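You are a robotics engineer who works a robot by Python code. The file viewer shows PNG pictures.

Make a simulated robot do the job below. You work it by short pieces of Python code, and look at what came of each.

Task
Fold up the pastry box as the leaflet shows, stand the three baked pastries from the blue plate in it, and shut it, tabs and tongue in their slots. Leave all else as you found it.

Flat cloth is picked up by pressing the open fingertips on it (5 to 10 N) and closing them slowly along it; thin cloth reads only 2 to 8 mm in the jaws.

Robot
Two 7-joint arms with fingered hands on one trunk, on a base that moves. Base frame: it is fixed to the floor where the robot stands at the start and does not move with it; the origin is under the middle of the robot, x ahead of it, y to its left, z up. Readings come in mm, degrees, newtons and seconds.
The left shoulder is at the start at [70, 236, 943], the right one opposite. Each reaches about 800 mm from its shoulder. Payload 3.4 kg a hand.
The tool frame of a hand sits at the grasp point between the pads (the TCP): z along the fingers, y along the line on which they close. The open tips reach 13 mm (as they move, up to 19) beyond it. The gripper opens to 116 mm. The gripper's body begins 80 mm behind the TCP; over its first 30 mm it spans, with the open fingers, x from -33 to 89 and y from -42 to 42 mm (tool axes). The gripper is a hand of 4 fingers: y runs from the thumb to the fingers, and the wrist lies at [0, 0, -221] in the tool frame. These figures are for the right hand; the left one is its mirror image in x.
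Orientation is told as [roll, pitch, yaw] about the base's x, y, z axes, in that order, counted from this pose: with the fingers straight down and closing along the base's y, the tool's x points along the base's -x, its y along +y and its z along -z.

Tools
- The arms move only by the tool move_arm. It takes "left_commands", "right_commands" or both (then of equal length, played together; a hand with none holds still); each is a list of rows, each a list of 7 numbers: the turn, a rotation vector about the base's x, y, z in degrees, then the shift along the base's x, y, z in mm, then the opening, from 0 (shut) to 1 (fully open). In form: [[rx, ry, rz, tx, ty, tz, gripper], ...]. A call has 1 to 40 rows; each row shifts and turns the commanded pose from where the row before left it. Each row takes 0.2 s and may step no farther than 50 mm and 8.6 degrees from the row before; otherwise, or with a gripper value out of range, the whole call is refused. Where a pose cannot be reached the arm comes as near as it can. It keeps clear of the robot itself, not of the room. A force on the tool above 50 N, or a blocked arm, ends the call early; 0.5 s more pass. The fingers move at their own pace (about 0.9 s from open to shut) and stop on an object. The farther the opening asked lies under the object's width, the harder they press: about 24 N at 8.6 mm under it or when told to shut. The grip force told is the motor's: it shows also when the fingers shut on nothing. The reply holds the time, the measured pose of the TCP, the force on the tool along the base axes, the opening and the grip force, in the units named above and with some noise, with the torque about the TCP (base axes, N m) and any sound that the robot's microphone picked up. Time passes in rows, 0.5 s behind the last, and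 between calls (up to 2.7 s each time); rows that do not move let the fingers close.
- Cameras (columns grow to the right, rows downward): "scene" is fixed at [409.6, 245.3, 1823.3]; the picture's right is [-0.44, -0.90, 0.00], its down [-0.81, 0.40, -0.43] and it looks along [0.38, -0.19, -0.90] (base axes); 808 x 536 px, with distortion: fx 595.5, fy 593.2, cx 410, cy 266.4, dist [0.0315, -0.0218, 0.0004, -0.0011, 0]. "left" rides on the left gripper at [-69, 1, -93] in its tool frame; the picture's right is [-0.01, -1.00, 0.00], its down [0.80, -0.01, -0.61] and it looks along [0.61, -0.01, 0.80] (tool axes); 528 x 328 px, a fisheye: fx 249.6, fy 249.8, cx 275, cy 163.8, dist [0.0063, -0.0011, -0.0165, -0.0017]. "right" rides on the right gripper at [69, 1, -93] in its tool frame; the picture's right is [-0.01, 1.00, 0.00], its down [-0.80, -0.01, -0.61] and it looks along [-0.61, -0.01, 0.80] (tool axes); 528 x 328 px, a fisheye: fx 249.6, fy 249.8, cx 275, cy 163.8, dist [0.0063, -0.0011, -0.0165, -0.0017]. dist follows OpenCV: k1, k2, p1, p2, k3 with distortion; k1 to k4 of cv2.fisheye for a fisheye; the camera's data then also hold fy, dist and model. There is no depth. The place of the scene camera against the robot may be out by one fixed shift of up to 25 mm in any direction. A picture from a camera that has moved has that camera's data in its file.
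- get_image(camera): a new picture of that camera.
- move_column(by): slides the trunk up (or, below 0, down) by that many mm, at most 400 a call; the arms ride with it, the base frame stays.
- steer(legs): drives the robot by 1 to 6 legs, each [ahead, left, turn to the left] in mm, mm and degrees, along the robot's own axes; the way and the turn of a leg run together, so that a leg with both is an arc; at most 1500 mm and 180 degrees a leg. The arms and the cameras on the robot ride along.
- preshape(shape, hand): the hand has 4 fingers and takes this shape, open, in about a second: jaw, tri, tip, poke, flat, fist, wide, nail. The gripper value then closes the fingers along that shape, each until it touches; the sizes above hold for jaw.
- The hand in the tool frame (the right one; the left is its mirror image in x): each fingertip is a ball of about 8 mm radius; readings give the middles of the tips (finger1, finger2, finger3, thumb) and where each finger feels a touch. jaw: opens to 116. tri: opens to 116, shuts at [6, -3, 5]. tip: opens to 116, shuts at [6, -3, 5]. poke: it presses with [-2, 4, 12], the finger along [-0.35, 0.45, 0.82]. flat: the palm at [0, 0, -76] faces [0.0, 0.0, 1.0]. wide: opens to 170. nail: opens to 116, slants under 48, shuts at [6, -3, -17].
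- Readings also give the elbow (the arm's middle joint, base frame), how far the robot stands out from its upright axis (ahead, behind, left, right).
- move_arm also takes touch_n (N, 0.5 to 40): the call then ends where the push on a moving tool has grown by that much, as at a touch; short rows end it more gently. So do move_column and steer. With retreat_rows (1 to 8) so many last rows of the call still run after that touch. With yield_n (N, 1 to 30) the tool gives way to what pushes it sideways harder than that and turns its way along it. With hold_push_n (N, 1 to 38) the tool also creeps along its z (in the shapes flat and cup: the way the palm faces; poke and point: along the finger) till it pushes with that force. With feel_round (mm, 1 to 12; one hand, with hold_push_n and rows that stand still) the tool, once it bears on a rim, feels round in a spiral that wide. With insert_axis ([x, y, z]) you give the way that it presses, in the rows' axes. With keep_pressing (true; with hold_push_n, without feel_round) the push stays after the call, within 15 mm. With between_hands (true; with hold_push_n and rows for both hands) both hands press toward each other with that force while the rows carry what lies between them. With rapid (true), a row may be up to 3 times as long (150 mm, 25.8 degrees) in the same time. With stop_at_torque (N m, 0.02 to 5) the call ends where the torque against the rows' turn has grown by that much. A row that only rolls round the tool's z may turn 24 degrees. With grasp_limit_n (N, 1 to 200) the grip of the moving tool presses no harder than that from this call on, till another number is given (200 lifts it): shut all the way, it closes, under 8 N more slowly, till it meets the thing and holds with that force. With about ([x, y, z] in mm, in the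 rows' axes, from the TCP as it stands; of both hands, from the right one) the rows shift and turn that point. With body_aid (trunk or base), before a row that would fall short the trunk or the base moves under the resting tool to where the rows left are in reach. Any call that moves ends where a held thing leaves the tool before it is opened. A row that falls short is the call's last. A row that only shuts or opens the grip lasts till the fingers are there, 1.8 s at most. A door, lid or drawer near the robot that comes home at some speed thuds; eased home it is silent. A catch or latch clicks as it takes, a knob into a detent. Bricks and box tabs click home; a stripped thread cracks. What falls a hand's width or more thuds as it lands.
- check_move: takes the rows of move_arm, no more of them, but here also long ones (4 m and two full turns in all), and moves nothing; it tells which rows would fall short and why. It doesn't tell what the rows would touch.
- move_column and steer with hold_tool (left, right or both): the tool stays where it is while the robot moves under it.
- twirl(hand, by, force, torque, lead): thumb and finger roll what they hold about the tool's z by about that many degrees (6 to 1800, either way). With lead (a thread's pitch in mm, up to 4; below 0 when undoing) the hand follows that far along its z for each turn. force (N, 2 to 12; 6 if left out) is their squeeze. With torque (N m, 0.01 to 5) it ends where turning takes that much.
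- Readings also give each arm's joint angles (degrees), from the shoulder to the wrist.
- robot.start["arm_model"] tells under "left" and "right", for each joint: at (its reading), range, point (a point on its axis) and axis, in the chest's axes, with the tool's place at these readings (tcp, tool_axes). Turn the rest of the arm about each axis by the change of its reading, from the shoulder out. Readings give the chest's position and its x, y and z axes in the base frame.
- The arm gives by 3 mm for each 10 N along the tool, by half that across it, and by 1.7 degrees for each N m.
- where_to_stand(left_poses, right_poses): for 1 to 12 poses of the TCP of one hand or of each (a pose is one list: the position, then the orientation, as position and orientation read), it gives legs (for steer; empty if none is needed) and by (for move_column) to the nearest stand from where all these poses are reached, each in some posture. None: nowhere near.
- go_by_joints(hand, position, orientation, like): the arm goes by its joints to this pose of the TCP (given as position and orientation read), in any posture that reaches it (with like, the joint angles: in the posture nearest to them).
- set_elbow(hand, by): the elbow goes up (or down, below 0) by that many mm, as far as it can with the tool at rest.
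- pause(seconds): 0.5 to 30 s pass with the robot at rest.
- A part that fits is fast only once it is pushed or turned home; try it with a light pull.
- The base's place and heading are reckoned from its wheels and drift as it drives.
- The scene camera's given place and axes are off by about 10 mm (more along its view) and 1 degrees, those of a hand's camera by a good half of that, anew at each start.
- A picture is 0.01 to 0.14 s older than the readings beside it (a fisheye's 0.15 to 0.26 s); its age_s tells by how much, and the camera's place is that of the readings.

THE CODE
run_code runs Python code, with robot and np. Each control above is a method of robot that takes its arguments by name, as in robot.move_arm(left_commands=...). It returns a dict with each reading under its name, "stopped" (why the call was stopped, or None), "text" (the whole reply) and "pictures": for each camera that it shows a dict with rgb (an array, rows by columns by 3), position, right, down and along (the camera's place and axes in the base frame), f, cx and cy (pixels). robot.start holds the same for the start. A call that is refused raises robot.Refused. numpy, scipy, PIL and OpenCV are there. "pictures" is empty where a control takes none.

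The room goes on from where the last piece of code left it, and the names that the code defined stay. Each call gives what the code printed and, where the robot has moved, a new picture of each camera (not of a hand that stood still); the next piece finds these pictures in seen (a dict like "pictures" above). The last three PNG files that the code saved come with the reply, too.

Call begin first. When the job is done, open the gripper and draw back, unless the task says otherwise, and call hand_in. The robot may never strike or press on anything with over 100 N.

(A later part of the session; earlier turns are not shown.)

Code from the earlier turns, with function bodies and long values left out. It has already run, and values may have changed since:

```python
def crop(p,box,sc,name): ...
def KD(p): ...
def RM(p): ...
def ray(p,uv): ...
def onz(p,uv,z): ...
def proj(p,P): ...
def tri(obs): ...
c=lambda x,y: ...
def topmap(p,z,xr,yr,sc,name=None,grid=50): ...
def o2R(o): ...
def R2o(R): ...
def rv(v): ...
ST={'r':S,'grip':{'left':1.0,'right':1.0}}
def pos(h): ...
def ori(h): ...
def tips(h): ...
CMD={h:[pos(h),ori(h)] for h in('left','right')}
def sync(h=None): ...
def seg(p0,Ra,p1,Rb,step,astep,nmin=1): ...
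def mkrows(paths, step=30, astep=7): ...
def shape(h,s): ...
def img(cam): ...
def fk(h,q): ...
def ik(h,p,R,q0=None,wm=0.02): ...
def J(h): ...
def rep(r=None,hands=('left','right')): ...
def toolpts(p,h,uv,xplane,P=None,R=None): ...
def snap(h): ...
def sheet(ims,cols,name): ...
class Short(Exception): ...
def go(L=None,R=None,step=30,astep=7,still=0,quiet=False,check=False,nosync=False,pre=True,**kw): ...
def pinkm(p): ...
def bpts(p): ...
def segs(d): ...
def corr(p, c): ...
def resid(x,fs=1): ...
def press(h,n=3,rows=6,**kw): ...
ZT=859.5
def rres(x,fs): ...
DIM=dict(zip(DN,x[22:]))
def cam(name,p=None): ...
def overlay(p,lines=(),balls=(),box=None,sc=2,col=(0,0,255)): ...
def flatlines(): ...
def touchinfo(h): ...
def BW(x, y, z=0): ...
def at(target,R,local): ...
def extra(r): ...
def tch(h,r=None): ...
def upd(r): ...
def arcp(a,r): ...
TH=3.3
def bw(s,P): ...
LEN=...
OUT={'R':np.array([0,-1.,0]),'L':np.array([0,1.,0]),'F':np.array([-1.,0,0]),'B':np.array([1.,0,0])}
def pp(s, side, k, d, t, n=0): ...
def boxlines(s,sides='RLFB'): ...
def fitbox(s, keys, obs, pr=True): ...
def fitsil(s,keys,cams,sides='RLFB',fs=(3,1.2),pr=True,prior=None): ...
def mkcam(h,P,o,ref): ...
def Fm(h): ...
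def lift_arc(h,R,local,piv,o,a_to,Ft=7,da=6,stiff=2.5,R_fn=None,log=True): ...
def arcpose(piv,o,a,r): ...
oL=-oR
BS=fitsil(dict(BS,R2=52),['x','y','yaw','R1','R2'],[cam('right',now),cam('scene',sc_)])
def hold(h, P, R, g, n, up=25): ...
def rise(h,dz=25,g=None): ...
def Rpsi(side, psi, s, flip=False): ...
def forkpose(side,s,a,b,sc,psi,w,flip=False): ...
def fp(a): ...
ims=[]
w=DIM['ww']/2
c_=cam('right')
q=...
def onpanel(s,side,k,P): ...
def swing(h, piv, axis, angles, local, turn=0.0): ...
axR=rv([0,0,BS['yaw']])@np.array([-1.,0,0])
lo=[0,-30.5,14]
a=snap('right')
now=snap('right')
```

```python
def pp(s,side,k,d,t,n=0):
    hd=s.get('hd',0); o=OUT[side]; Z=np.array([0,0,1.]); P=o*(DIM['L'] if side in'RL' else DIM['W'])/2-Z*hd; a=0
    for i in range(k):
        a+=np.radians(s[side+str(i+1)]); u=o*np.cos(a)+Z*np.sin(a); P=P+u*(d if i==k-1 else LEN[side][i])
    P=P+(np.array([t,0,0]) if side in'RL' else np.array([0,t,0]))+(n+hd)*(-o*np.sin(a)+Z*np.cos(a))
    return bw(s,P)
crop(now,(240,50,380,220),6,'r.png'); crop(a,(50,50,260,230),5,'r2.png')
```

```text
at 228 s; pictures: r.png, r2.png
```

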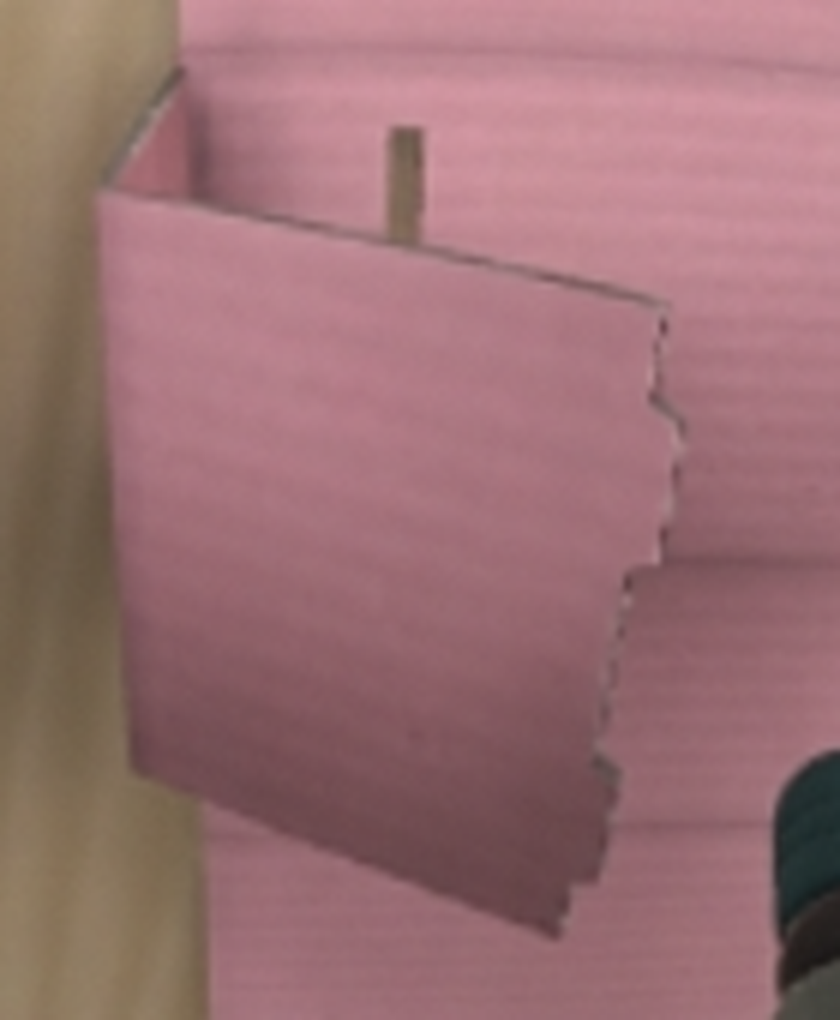

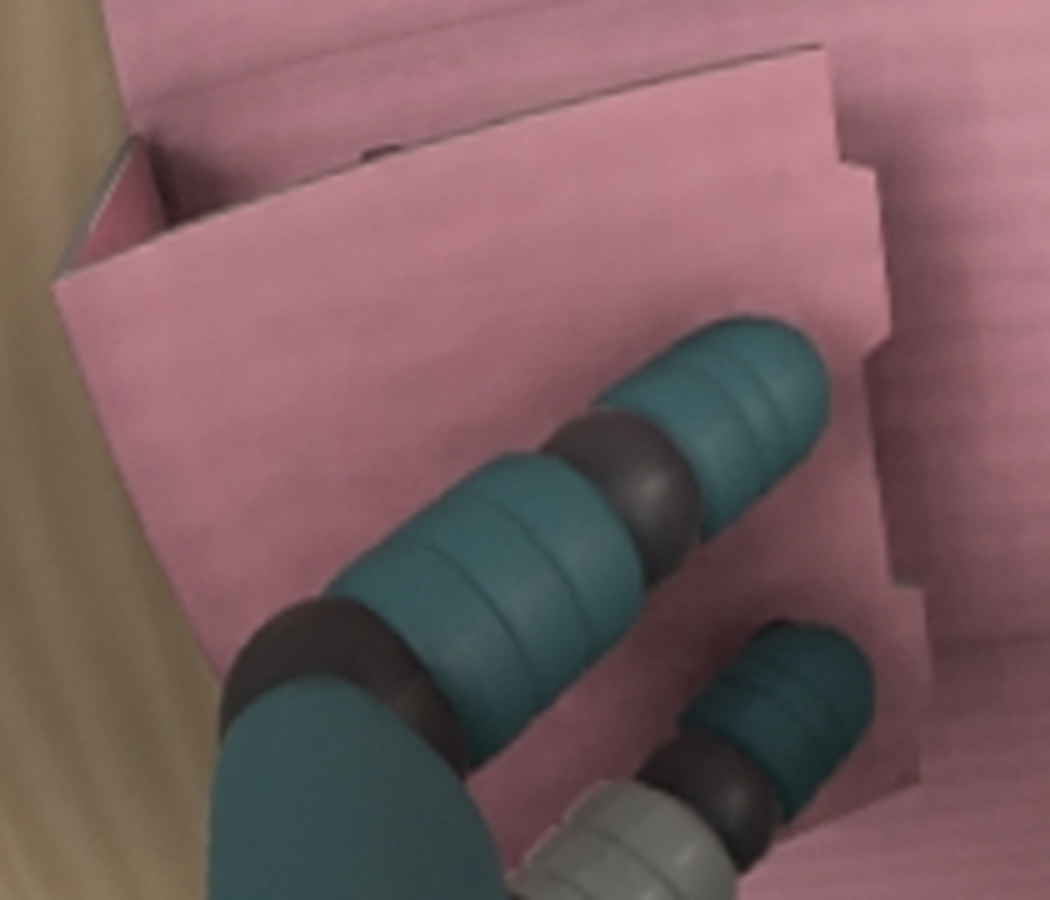

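```python
cz=lambda box,sc:(lambda u,v:(box[0]+u/sc-.5,box[1]+v/sc-.5))
c1=cz((240,50),6); c2=cz((50,50),5); cn=cam('right',now); ca=cam('right',a); fl=DIM['fl']
for hd in (0,1.65,3.3):
    print('hd',hd)
    q=fitbox(dict(BS,R1=88,R2=60,hd=hd),['R1','R2','x'],[(cn,c1(103,192),lambda s:pp(s,'R',2,0,-w,-TH)),(cn,c1(135,772),lambda s:pp(s,'R',2,0,w,-TH)),(cn,c1(662,306),lambda s:pp(s,'R',2,fl,-w,-TH)),(cn,c1(560,940),lambda s:pp(s,'R',2,fl,w,-TH)),(cn,c1(408,128),lambda s:bw(s,[-DIM['sx']-DIM['sl']/2,-DIM['sy'],0]))])
    q2=fitbox(dict(BS,R1=115,R2=80,hd=hd),['R1','R2','x'],[(ca,c2(55,288),lambda s:pp(s,'R',2,0,-w,-TH)),(ca,c2(826,50),lambda s:pp(s,'R',2,fl,-w,-TH)),(ca,c2(918,780),lambda s:pp(s,'R',2,fl,w,-TH)),(ca,c2(380,149),lambda s:bw(s,[-DIM['sx']-DIM['sl']/2,-DIM['sy'],0]))])
    print(onpanel(q2,'R',2,a['tcp']+a['tips']@a['R'].T)[2:])
```

```text
hd 0
{'R1': 84.5, 'R2': 63.7, 'x': 735.0} res [-1.2 -0.  -0.1  0.1  0.7  0.5  0.5  0.4 -2.1 -0.9]
{'R1': 117.3, 'R2': 88.2, 'x': 734.2} res [-0.8  1.  -0.1 -1.   1.4 -0.7 -1.3  0.9]
[[ 59.85  19.   -12.04]
 [ 58.76 -18.8  -11.84]]
hd 1.65
{'R1': 84.2, 'R2': 63.3, 'x': 736.1} res [-0.2  0.1  0.6 -1.1 -0.3  0.7  0.  -0.7 -2.1  0.1]
{'R1': 116.4, 'R2': 86.5, 'x': 734.4} res [-0.1 -0.4 -0.8 -0.3  1.  -0.  -1.2  1.2]
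[[ 60.67  18.75 -12.5 ]
 [ 59.57 -19.05 -12.34]]
hd 3.3
{'R1': 84.0, 'R2': 62.9, 'x': 737.3} res [ 0.9  0.2  1.4 -2.2 -1.3  0.9 -0.5 -1.7 -2.2  1.2]
{'R1': 115.5, 'R2': 84.9, 'x': 734.7} res [ 0.7 -1.8 -1.5  0.4  0.5  0.5 -1.2  1.6]
[[ 61.5   18.5  -13.01]
 [ 60.4  -19.3  -12.9 ]]
at 228 s; pictures: none, as the robot has not moved
```

```python
BS.update(hd=1.5,R1=84.2,R2=63.3)
rise('left',40); go(L=([720,230,960],o2R([-24,0,0.8]),None),quiet=True); shape('left','nail'); go(L=(None,None,0.3),still=4,quiet=True)
go(R=(bw(BS,[0,0,150]),o2R([0,0,0.8]),0.12),quiet=True)
hold('right',bw(BS,[0,0,0]),o2R([0,0,0.8]),0.12,20)
nl=snap('left'); BS=fitsil(BS,['x','y','yaw'],[cam('left',nl)])
Rl=o2R([-24,0,BS['yaw']]); tl=np.array(ST['r']['left_fingertips']); print(tl)
locL=np.array([0,25.2,-17.1]); nailL=np.array([0,23.5,-8.3])
E=pp(BS,'L',2,DIM['fl']+DIM['tab'],0); E[2]=ZT
go(L=(at(E+[0,16,45],Rl,locL),Rl,None),quiet=True)
go(L=(at(E+[0,14,14],Rl,locL),Rl,None),step=8,quiet=True)
press('left',1.5,10); print(tips('left')[:2]-E,tch('left'))
overlay(cam('left',snap('left')),boxlines(BS),sc=2).save('o.png')
```

```text
! off left [-0.8  0.9 -8.6] 0.3
left nail [[-18.9, 64.4, 5.2], [19.1, 64.0, 5.5], [18.6, -63.7, 4.1], [-19.0, -65.5, 5.1]] 114.9
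R [734.0, -66.2, 876.7] [0.1, -0.2, 0.7] F [-1.27, 0.32, 18.15] T [-0.02, 0.02, -0.05] w 13.9 gf 0.0
{'x': 735.3, 'y': -65.3, 'yaw': 0.7} med 0.51
[[-19.3  25.5 -17.3]
 [ 19.4  24.7 -16.9]
 [ 19.1 -25.2 -17.5]
 [-19.1 -25.4 -16.7]]
L [734.4, 194.1, 861.6] [-24.0, 0.2, 0.7] F [0.23, 0.13, -0.11] T [0.04, -0.01, -0.01] w 34.6 gf 0.0
[[ 21.54  12.76   7.47]
 [-17.14  11.39   7.56]] [[-2.0, -2.0, 10.0], None, None, None]
at 252 s; pictures: scene, right, left, o.png
```

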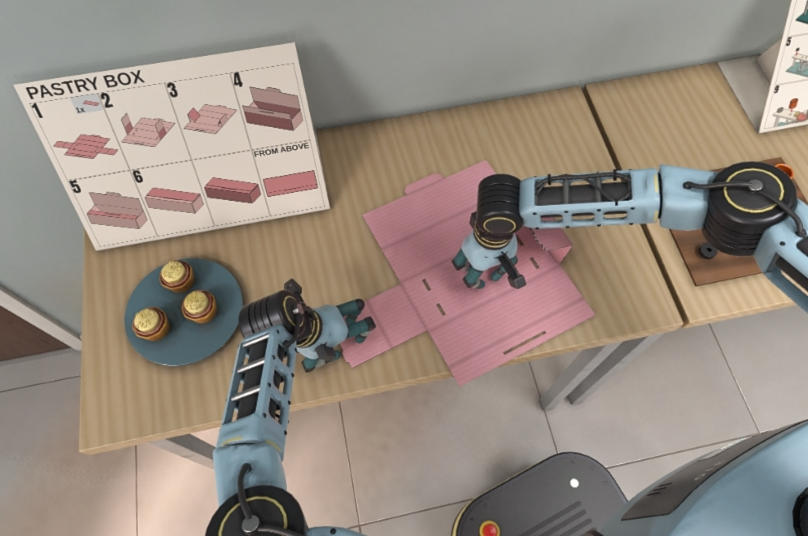

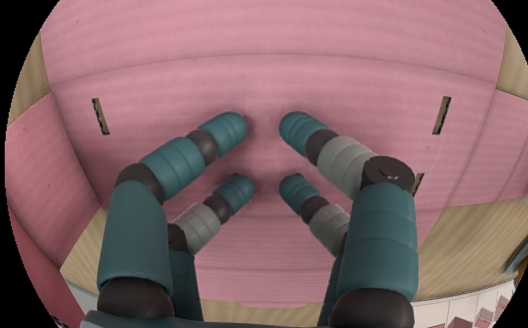

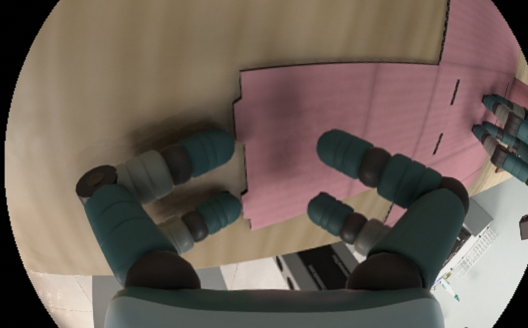

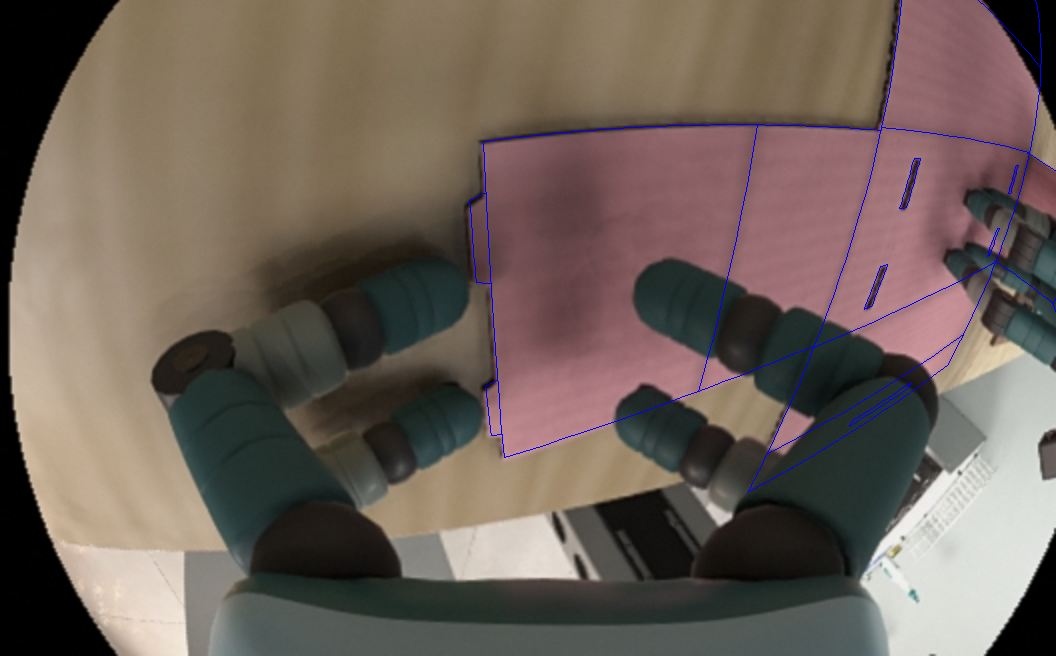

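```python
def edge_push(h,dirv,first,target=5.5,n=10):
    K=h[0].upper()
    go(**{K:(CMD[h][0]+np.array(dirv)*first,None,None)},step=1.5,still=3,nosync=True,quiet=True)
    for i in range(n):
        F=Fm(h); print(pos(h),F,tch(h))
        if -F@dirv>target and F[2]<0.5*target: break
        dz=np.clip((F[2]-1.2)*0.25,0,0.8)
        go(**{K:(CMD[h][0]+np.array(dirv)*1.2+[0,0,dz],None,None)},step=1.5,still=3,nosync=True,quiet=True)
edge_push('left',np.array([0,-1.,0]),6)
```

```text
[733.6 188.9 861.8] [0.12 1.53 2.01] [[1.0, -2.0, 8.0], [-1.0, -3.0, 7.0], None, None]
[733.5 188.4 862.2] [0.37 3.96 2.77] [[0.0, -3.0, 8.0], [1.0, -2.0, 7.0], None, None]
  ! off left [0.2 3.  2.1] 0.3
[734.6 188.7 864.3] [-0.44  5.3   2.94] [[0.0, -3.0, 8.0], [-0.0, -2.0, 8.0], None, None]
  ! off left [0.2 4.  1.7] 0.3
[734.6 188.5 864.3] [0.24 7.71 1.64] [[1.0, -1.0, 8.0], [1.0, -1.0, 8.0], None, None]
at 258 s; pictures: scene, left
```

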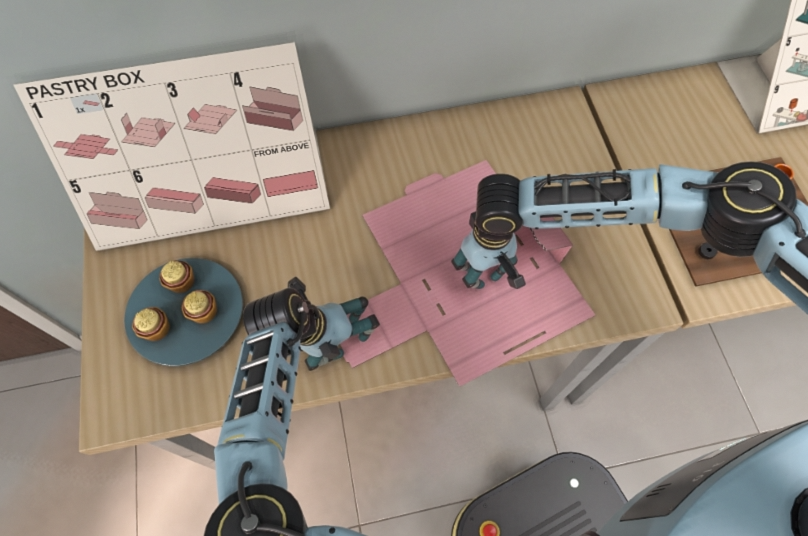

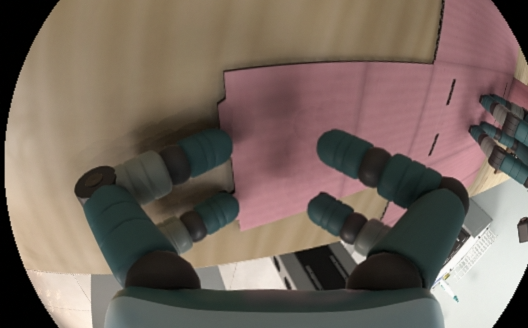

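```python
import io,contextlib
def quietly(f,*a,**k):
    b=io.StringIO()
    with contextlib.redirect_stdout(b): r=f(*a,**k)
    print('\n'.join(l for l in b.getvalue().split('\n') if l and '! off' not in l)); return r
pivL=pp(BS,'L',2,0,0)+[0,-0.5,-1.5]
ok=quietly(lift_arc,'left',Rl,nailL,pivL,oL,72)
if ok:
    pv=pivL.copy(); N=CMD['left'][0]+Rl@nailL; pv[0]=N[0]; r_=np.linalg.norm(N-pv)
    quietly(go,L=[(at(arcpose(pv,oL,a,r_+dr),Rl,nailL),Rl,None) for a,dr in((67,.3),(62,.7),(57,1.7),(53,3.7),(52,10),(52,26))],step=4,nosync=True)
nl=snap('left'); BS=fitsil(dict(BS,L2=48),['x','y','yaw','L2'],[cam('left',nl)])
overlay(cam('left',nl),boxlines(BS),sc=2).save('o.png')
```

```text
a 6 r 75.7 Fa 7.9 Fn 0.6 [[-0.0, -1.0, 9.0], [2.0, -1.0, 9.0], None, None] 35.2
a 12 r 76.0 Fa 7.8 Fn 0.9 [[-1.0, -2.0, 10.0], [2.0, -1.0, 9.0], None, None] 34.8
a 18 r 76.2 Fa 9.5 Fn 1.7 [[-0.0, -2.0, 10.0], [1.0, -0.0, 9.0], None, None] 35.1
a 24 r 76.9 Fa 9.3 Fn 2.1 [[-0.0, -1.0, 9.0], [1.0, -1.0, 10.0], None, None] 34.6
a 30 r 77.6 Fa 8.7 Fn 2.0 [[-0.0, -1.0, 10.0], [2.0, -2.0, 9.0], None, None] 34.8
a 36 r 78.0 Fa 6.4 Fn 1.8 [[-1.0, -1.0, 10.0], [2.0, -2.0, 9.0], None, None] 34.7
a 42 r 77.9 Fa 4.2 Fn 1.6 [None, [2.0, -1.0, 8.0], None, None] 35.4
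a 48 r 77.1 Fa 5.0 Fn 1.3 [[-1.0, -2.0, 8.0], [1.0, -0.0, 10.0], None, None] 34.8
a 54 r 76.5 Fa -0.0 Fn -0.2 None 35.0
lost
{'x': 734.4, 'y': -65.1, 'yaw': 0.5, 'L2': 22.7} med 0.25
at 272 s; pictures: scene, left, o.png
```

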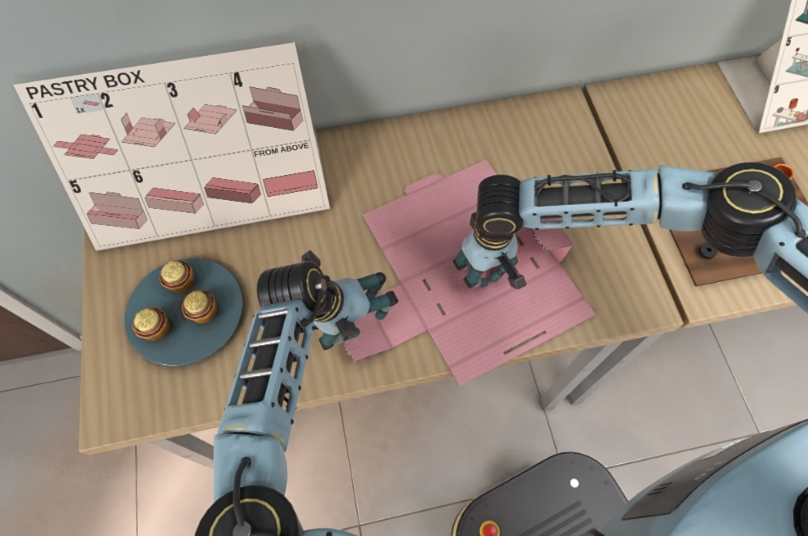

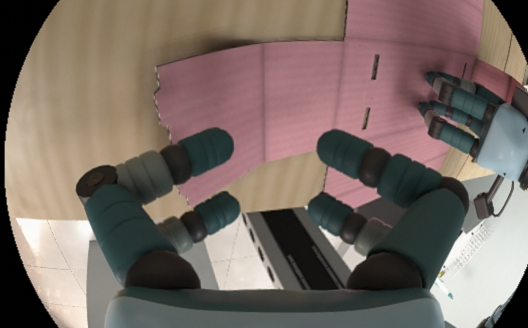

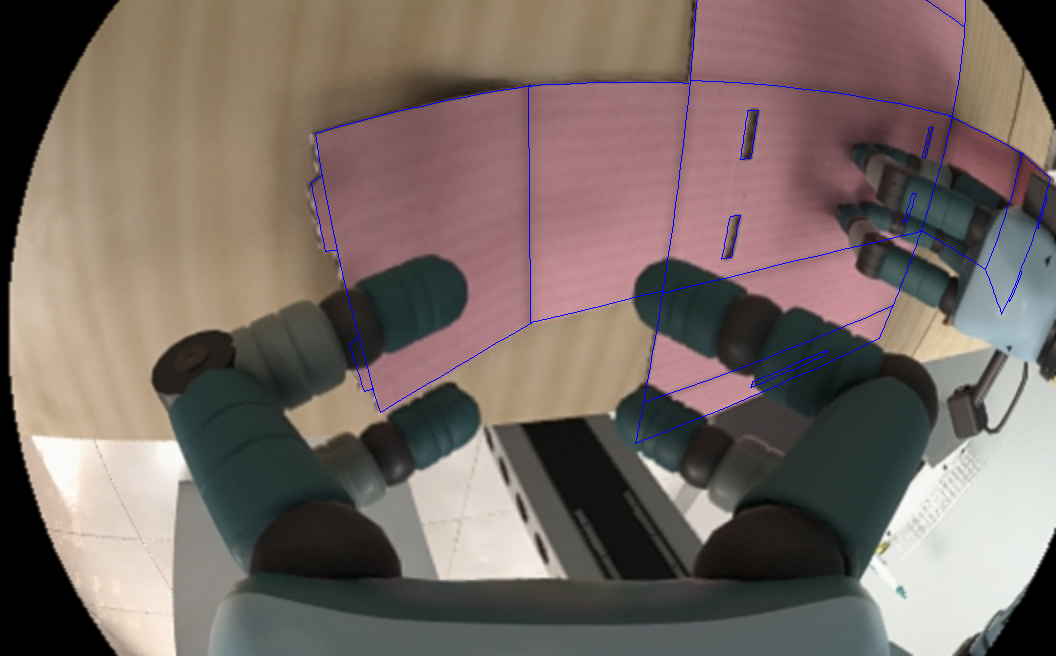

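```python
rise('left',35); shape('left','jaw')
rise('right',40); go(R=(bw(BS,[-95,-20,45]),None,None),quiet=True)
hold('right',bw(BS,[-85,-85,0]),o2R([0,0,0.5]),0.3,20)
P0=forkpose('L',BS,0,17,54,45,45)
back=P0[0]+np.array([0,45*np.cos(.42),45*np.sin(.42)])
go(L=(back+[0,0,50],P0[1],P0[2]),still=2,quiet=True)
go(L=(back,P0[1],P0[2]),step=12,still=2)
print(onpanel(BS,'L',2,tips('left')),tips('left')[:,2]-ZT)
go(L=P0,step=6,still=3); print(tch('left')); print(onpanel(BS,'L',2,tips('left')),tips('left')[:,2]-ZT)
nl=snap('left'); overlay(cam('left',nl),boxlines(BS),sc=2).save('o.png'); print(J('left'))
def fpl(a): return forkpose('L',BS,a,23+min(a,20)*0.65,54-4*a/125,45+35*min(a/80,1),45)
go(L=[fpl(a) for a in np.arange(0,128,5)],check=True);
```

```text
left jaw [[-18.8, 64.8, 4.2], [20.0, 65.1, 4.7], [19.0, -65.4, 5.3], [-18.6, -62.6, 4.8]] 112.4
  ! off right [ 0.   2.6 -8.5] 0.4
  ! off right [ 1.  -3.3 -1.4] 0.3
R [651.2, -151.5, 876.3] [0.0, 0.1, 0.3] F [-1.0, -1.74, 17.94] T [0.02, 0.07, 0.0] w 35.3 gf 0.0
L [731.3, 212.4, 911.2] [-44.9, 0.1, 0.6] F [0.05, -0.2, -0.17] T [0.0, 0.0, 0.02] w 44.7 gf 0.0
[[ 98.33  18.16 -16.1 ]
 [ 97.85 -19.34 -14.91]
 [ 75.34 -20.01  40.49]
 [ 76.18  18.5   41.83]] [26.17 27.08 69.51 71.07]
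L [731.7, 172.7, 892.8] [-44.8, 0.1, 0.6] F [0.36, 0.74, 1.04] T [0.04, -0.08, -0.01] w 44.4 gf 0.2
[[2.0, 3.0, 10.0], None, None, None]
[[ 54.98  19.4  -16.43]
 [ 54.18 -19.3  -16.56]
 [ 31.57 -19.97  38.81]
 [ 32.41  18.54  40.15]] [ 9.14  8.72 51.07 52.63]
[69.6, 54.9, -91.3, 70.0, -46.5, 63.7, -93.8]
every row is in reach
left fingertips at the last pose, as now bent (base frame): [[753.0, -16.0, 942.0], [715.0, -16.0, 942.0], [715.0, -75.0, 952.0], [753.0, -76.0, 953.0]]
at 289 s; pictures: scene, right, left, o.png
```

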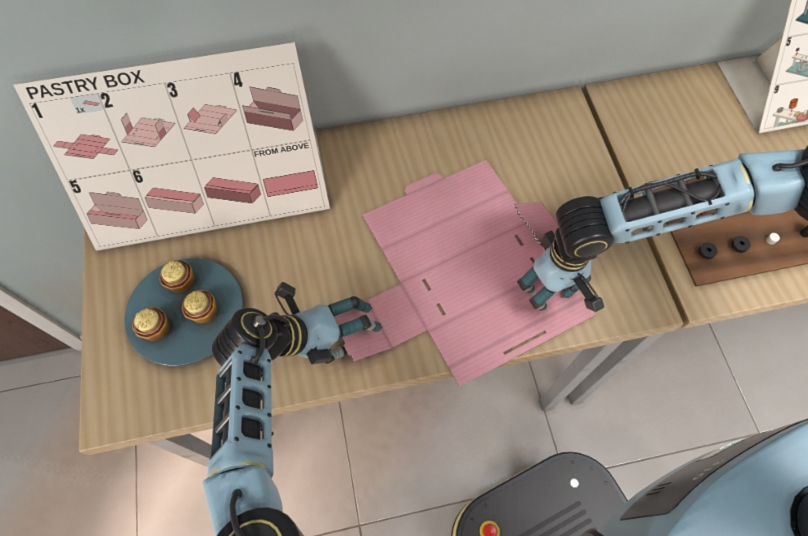

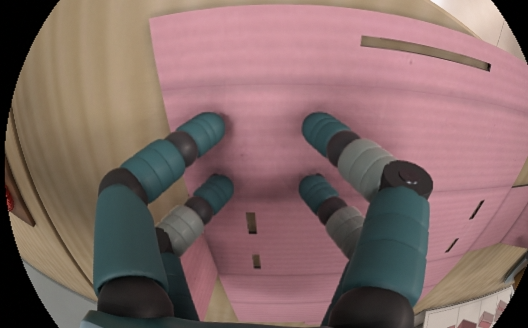

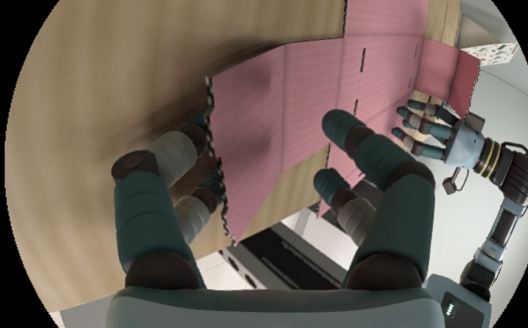

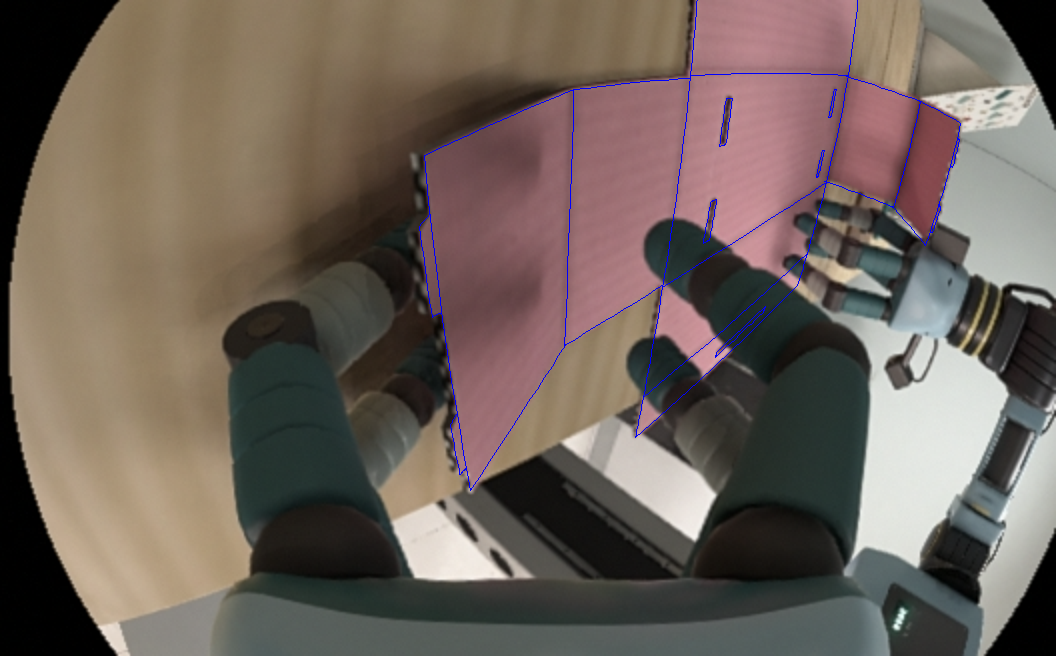

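```python
ims=[]
for a1,a2 in((0,50),(55,90),(95,115)):
    r=go(L=[fpl(a) for a in np.arange(a1,a2+1,5)],step=8,still=3); print(tch('left'))
    nl=snap('left'); ims.append(overlay(cam('left',nl),boxlines(dict(BS,L1=a2,L2=36),'L'),sc=1.25))
    if np.linalg.norm(Fm('left'))>6 or not r.get('left_touch'): break
sheet(ims,3,'o.png')
```

```text
L [733.0, 96.2, 980.8] [-23.1, 0.0, 0.7] F [-0.15, 0.62, -0.61] T [-0.02, 0.01, 0.02] w 44.9 gf 0.1
[[-0.0, -7.0, 4.0], [0.0, -7.0, 4.0], None, None]
L [731.7, 18.1, 985.7] [-10.3, -0.2, 0.6] F [-0.08, 0.64, 0.43] T [0.01, -0.01, 0.02] w 45.1 gf 0.0
[[0.0, -5.0, 5.0], [0.0, -6.0, 5.0], None, None]
L [734.1, -30.2, 964.6] [-10.3, -0.1, 0.6] F [-0.08, -0.06, 0.83] T [0.06, 0.0, -0.01] w 45.5 gf 0.0
[None, [1.0, 1.0, 10.0], None, None]
at 304 s; pictures: scene, left, o.png
```

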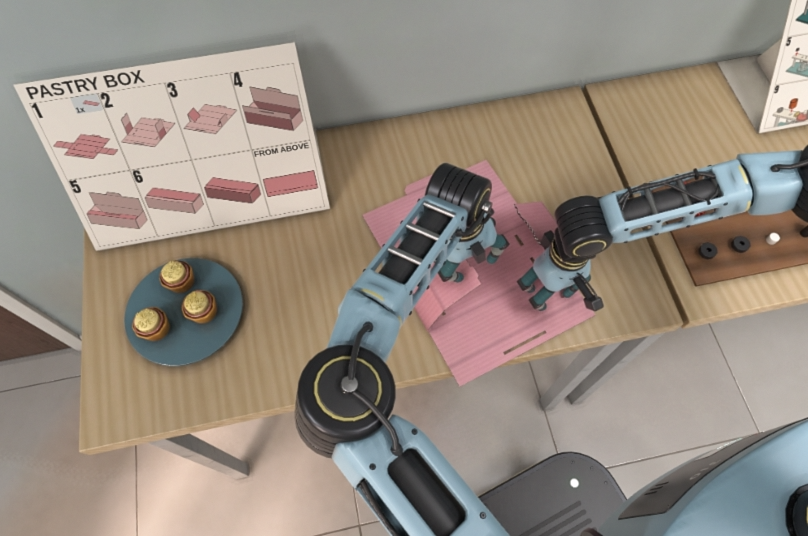

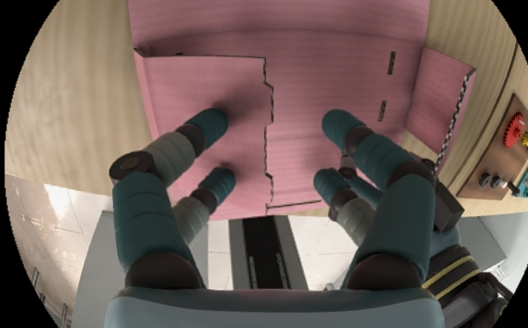

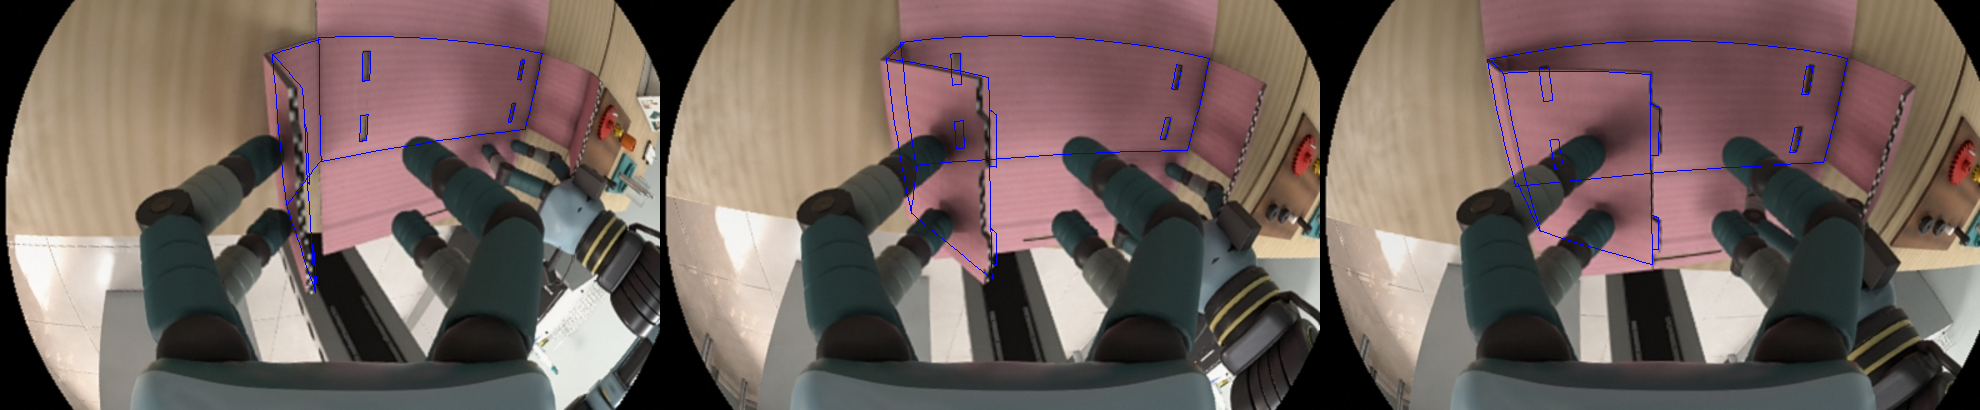

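```python
go(L=[fpl(a) for a in (105,95,85,75)],step=10,quiet=True)
nl=snap('left')
rise('right',30); hold('right',bw(BS,[-88,-105,0]),o2R([22,0,0.5]),0.12,18)
nl=snap('left'); cl=cam('left',nl)
overlay(cl,boxlines(dict(BS,L1=85,L2=23)),sc=2).save('o.png'); print(tch('left'))
```

```text
! off right [ -1.2  -2.5 -10.7] 0.3
R [647.2, -156.4, 880.7] [21.5, -0.2, 0.4] F [-0.88, -4.51, 15.38] T [-0.24, 0.08, -0.02] w 13.5 gf 0.0
None
at 315 s; pictures: scene, right, left, o.png
```

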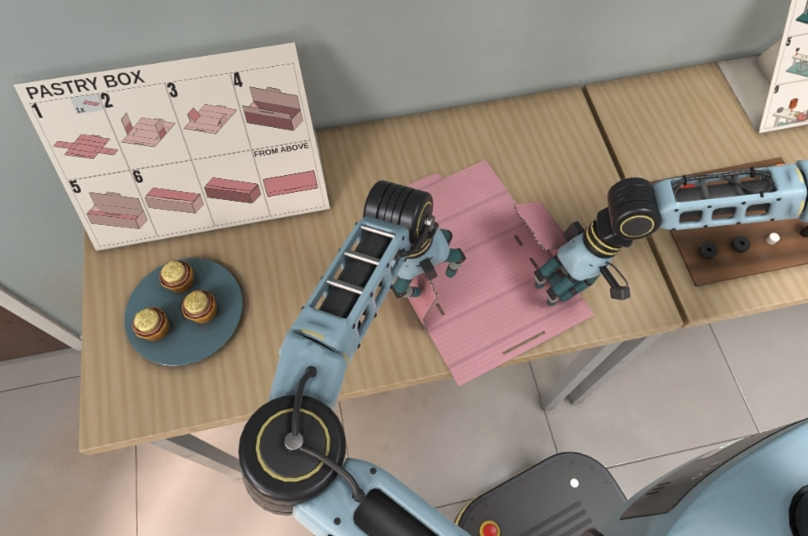

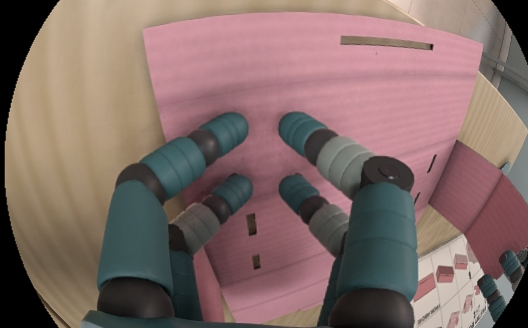

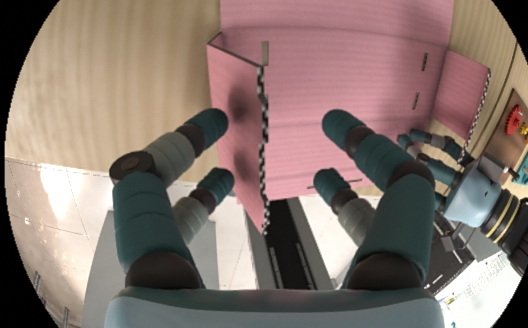

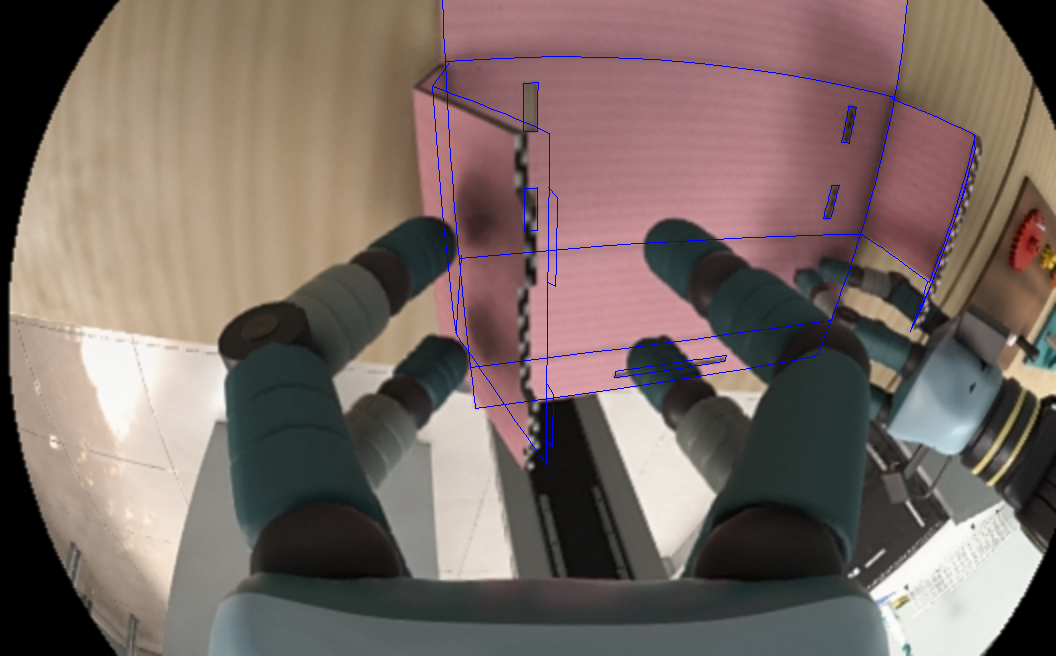

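```python
c3=cz((0,0),2)
BS=fitbox(dict(BS,L1=81,L2=23),['L1','L2'],[(cl,c3(415,87),lambda s:pp(s,'L',2,0,w,-TH)),(cl,c3(517,135),lambda s:pp(s,'L',2,fl,w,-TH)),(cl,c3(527,469),lambda s:pp(s,'L',2,fl,-w,-TH))])
def pinchpose(side,s,a,b,sc,psi,g):
    q=dict(s,**{side+'1':a,side+'2':b}); R=Rpsi(side,psi,s); return (at(pp(q,side,2,sc,0,-TH/2),R,[0,0,5]),R,g)
a0,b0=BS['L1'],BS['L2']
go(L=pinchpose('L',BS,a0,b0,57,a0+b0,45/116),step=8,astep=5,quiet=True)
path=[pinchpose('L',BS,a,b,57,ps_,0) for a,b,ps_ in((84,32,112),(85,42,119),(81,55,124),(75,67,127),(68,80,129),(60,95,130))]
go(L=path,check=True)
go(L=(None,None,0),still=5,grasp_limit_n=10); print(tch('left'))
ims=[]
for k in(slice(0,3),slice(3,6)):
    go(L=path[k],step=4,astep=4,still=3); print(tch('left'),J('left')); nl=snap('left')
    ims.append(overlay(cam('left',nl),boxlines(dict(BS,L1=(81,60)[k.start//3],L2=(55,95)[k.start//3]),'L'),sc=1.8))
    if np.linalg.norm(Fm('left'))>12: break
sheet(ims,2,'o.png')
```

```text
{'L1': 82.9, 'L2': 24.6} res [-0.1  0.6  0.3  0.4 -0.3  0.3]
every row is in reach
left fingertips at the last pose, as now bent (base frame): [[752.0, 72.0, 964.0], [714.0, 71.0, 964.0], [715.0, 25.0, 924.0], [753.0, 24.0, 924.0]]
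L [732.2, 59.4, 986.8] [17.5, -0.3, 0.4] F [-0.16, 0.04, 0.23] T [-0.01, 0.1, -0.19] w 3.7 gf 10.3
[[0.0, -7.0, 0.0], [-1.0, -6.0, 1.0], [1.0, 7.0, -0.0], [0.0, 5.0, -1.0]]
  ! off left [-1.2 -3.5  0.4] 0.6
L [732.3, 30.8, 971.3] [34.0, 0.4, 0.1] F [0.53, -0.84, 4.97] T [0.1, 0.11, -0.12] w 3.6 gf 9.9
[[-0.0, -6.0, 0.0], [-0.0, -6.0, 1.0], [0.0, 6.0, -0.0], [1.0, 4.0, -2.0]] [98.8, -2.5, -118.9, 60.5, -84.7, 98.7, -31.6]
L [733.9, 48.3, 946.9] [40.5, 0.3, 0.4] F [-3.89, 0.01, 3.4] T [0.13, 0.12, -0.02] w 2.9 gf 9.9
[[-0.0, -6.0, 1.0], [1.0, -4.0, 2.0], [-1.0, 6.0, -2.0], [0.0, 5.0, -2.0]] [94.8, -5.8, -123.3, 55.7, -87.4, 100.1, -32.1]
at 327 s; pictures: scene, left, o.png
```

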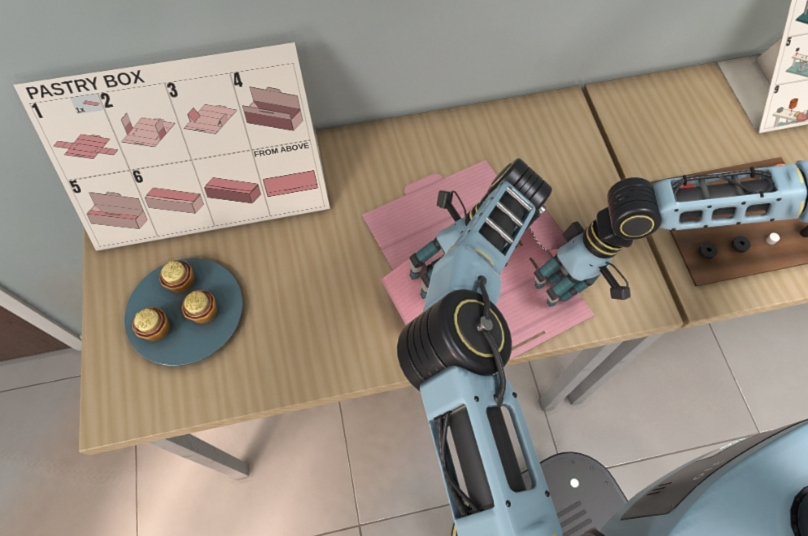

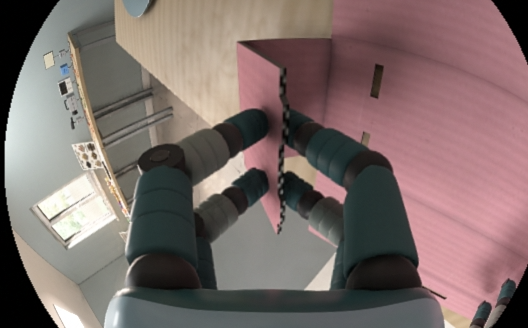

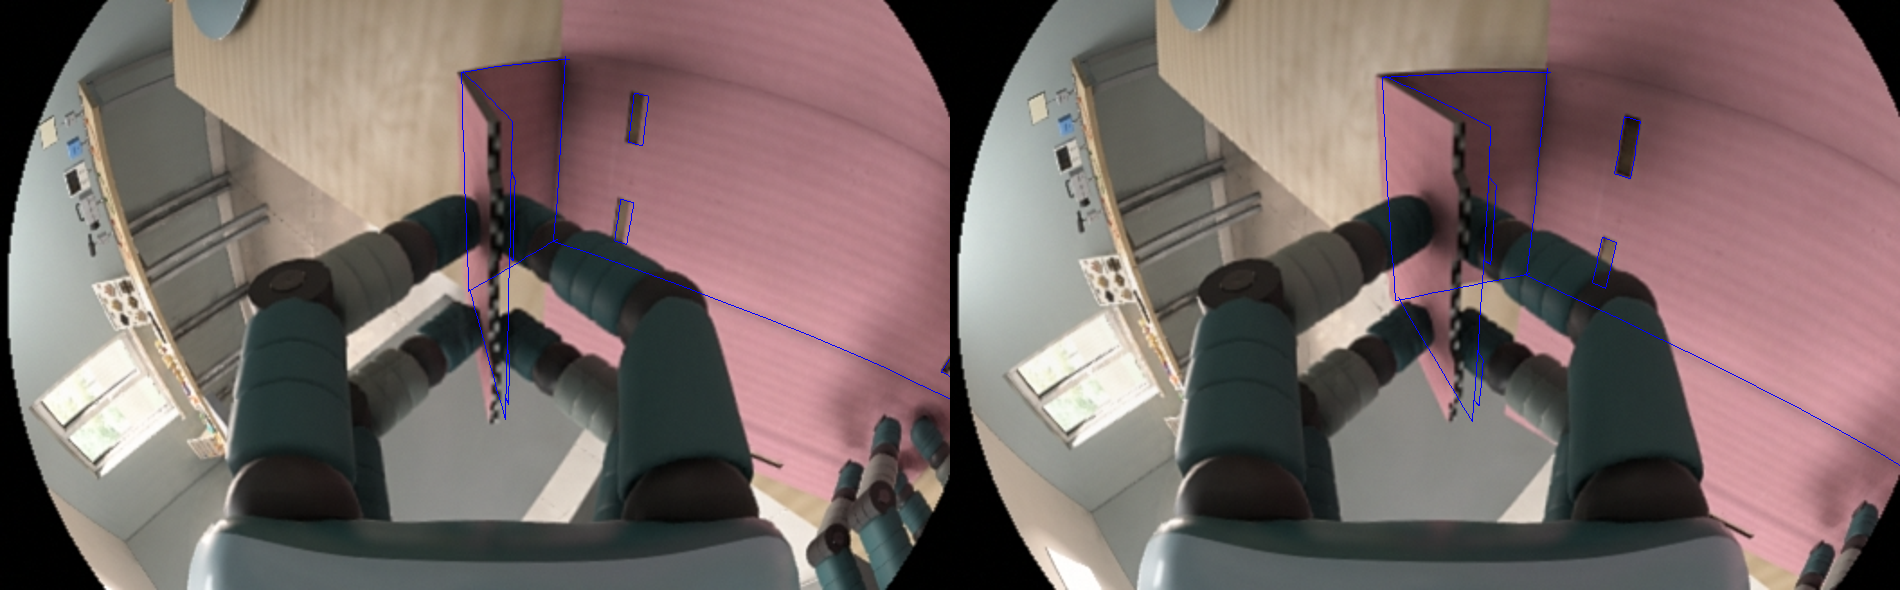

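```python
go(L=[pinchpose('L',BS,a,b,57,ps_,0) for a,b,ps_ in((70,85,130),(80,72,130))],step=4,quiet=True)
go(L=(None,None,0.25),still=3,quiet=True,grasp_limit_n=200)
q=dict(BS,L1=82,L2=64); u=pp(q,'L',2,1,0)-pp(q,'L',2,0,0)
go(L=(pos('left')+u*45,None,None),step=10,quiet=True)
go(L=(bw(BS,[0,50,175]),Rpsi('L',85,BS),45/116),still=2)
nl=snap('left'); cl=cam('left',nl)
overlay(cl,boxlines(q),sc=2).save('o.png')
```

```text
L [733.9, -12.6, 1037.7] [-5.1, -0.2, 0.7] F [0.06, -0.31, -0.1] T [0.03, -0.01, 0.03] w 44.6 gf 0.0
at 335 s; pictures: scene, left, o.png
```

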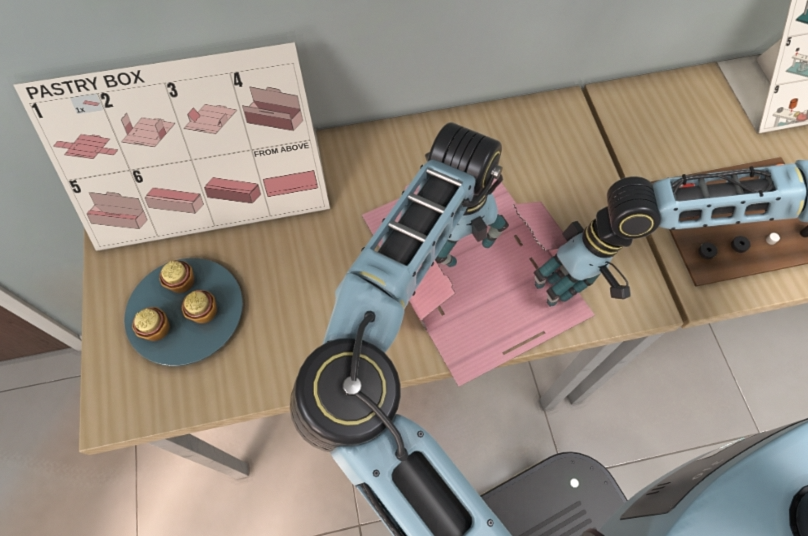

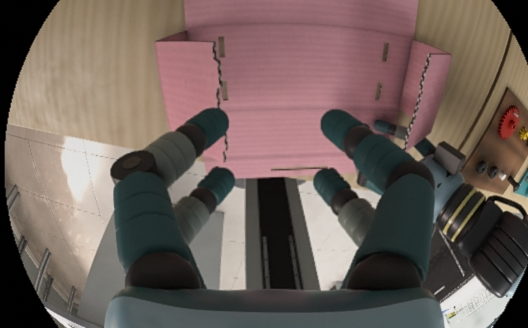

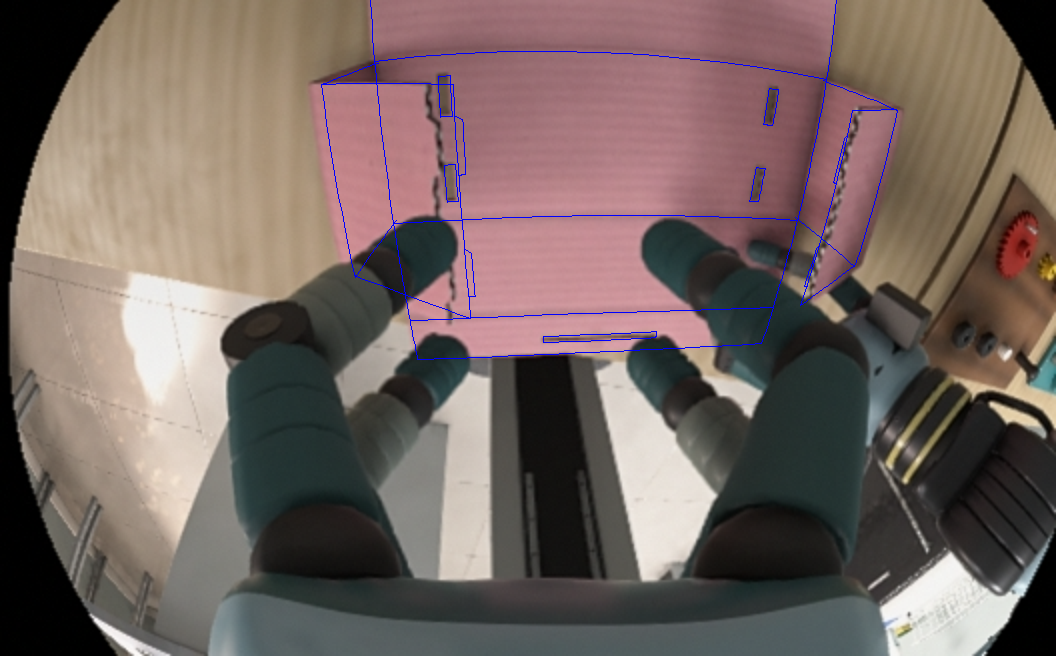

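```python
BS=fitbox(q,['L1','L2'],[(cl,c3(311,83),lambda s:pp(s,'L',2,0,w,-TH)),(cl,c3(427,84),lambda s:pp(s,'L',2,fl,w,-TH)),(cl,c3(448,323),lambda s:pp(s,'L',2,fl,-w,-TH))])
def pushpose(side,s,a,b,sc,psi,wd=45,off=8.7):
    q=dict(s,**{side+'1':a,side+'2':b}); c=pp(q,side,2,sc,0,-(TH+off)); R=Rpsi(side,psi,s)
    return (at(c,R,[0,(-1 if side=='R' else 1)*(wd/2+8),5]),R,wd/116)
a0,b0=BS['L1'],BS['L2']
go(L=pushpose('L',BS,a0,b0,52,95,off=22),step=10,quiet=True)
legs=[[(a0,b0,95),(90,64,95),(100,72,97),(108,78,100)],[(115,82,100),(121,85,100),(126,88,100)],[(120,100,100),(115,109,100),(110,117,100),(105,124,100)]]
ims=[]
for lg in legs:
    r=go(L=[pushpose('L',BS,a,b,52,ps_) for a,b,ps_ in lg],step=4,still=3); print(tch('left')); nl=snap('left')
    ims.append(overlay(cam('left',nl),boxlines(dict(BS,L1=lg[-1][0],L2=lg[-1][1]),'L'),box=(20,0,370,280),sc=1.85))
    if np.linalg.norm(Fm('left'))>7 or not r.get('left_touch'): break
sheet(ims,3,'o.png')
```

```text
{'L1': 78.3, 'L2': 65.2} res [-2.   2.2  0.2  2.3  1.6  1.5]
L [733.4, -38.4, 928.4] [10.2, -0.2, 0.6] F [-0.12, 0.2, 0.67] T [0.01, 0.04, 0.01] w 44.8 gf 0.1
[None, [2.0, 2.0, 8.0], None, None]
L [732.6, -52.2, 894.1] [10.2, -0.2, 0.6] F [0.27, -0.23, 1.12] T [0.05, 0.03, -0.01] w 44.2 gf 0.0
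[None, [1.0, 3.0, 8.0], None, None]
L [736.3, -22.7, 894.6] [10.4, -0.2, 0.8] F [-0.77, -2.41, 3.21] T [0.13, 0.01, 0.07] w 44.5 gf 0.0
[[0.0, 4.0, 9.0], [-0.0, 3.0, 8.0], None, None]
at 350 s; pictures: scene, left, o.png
```

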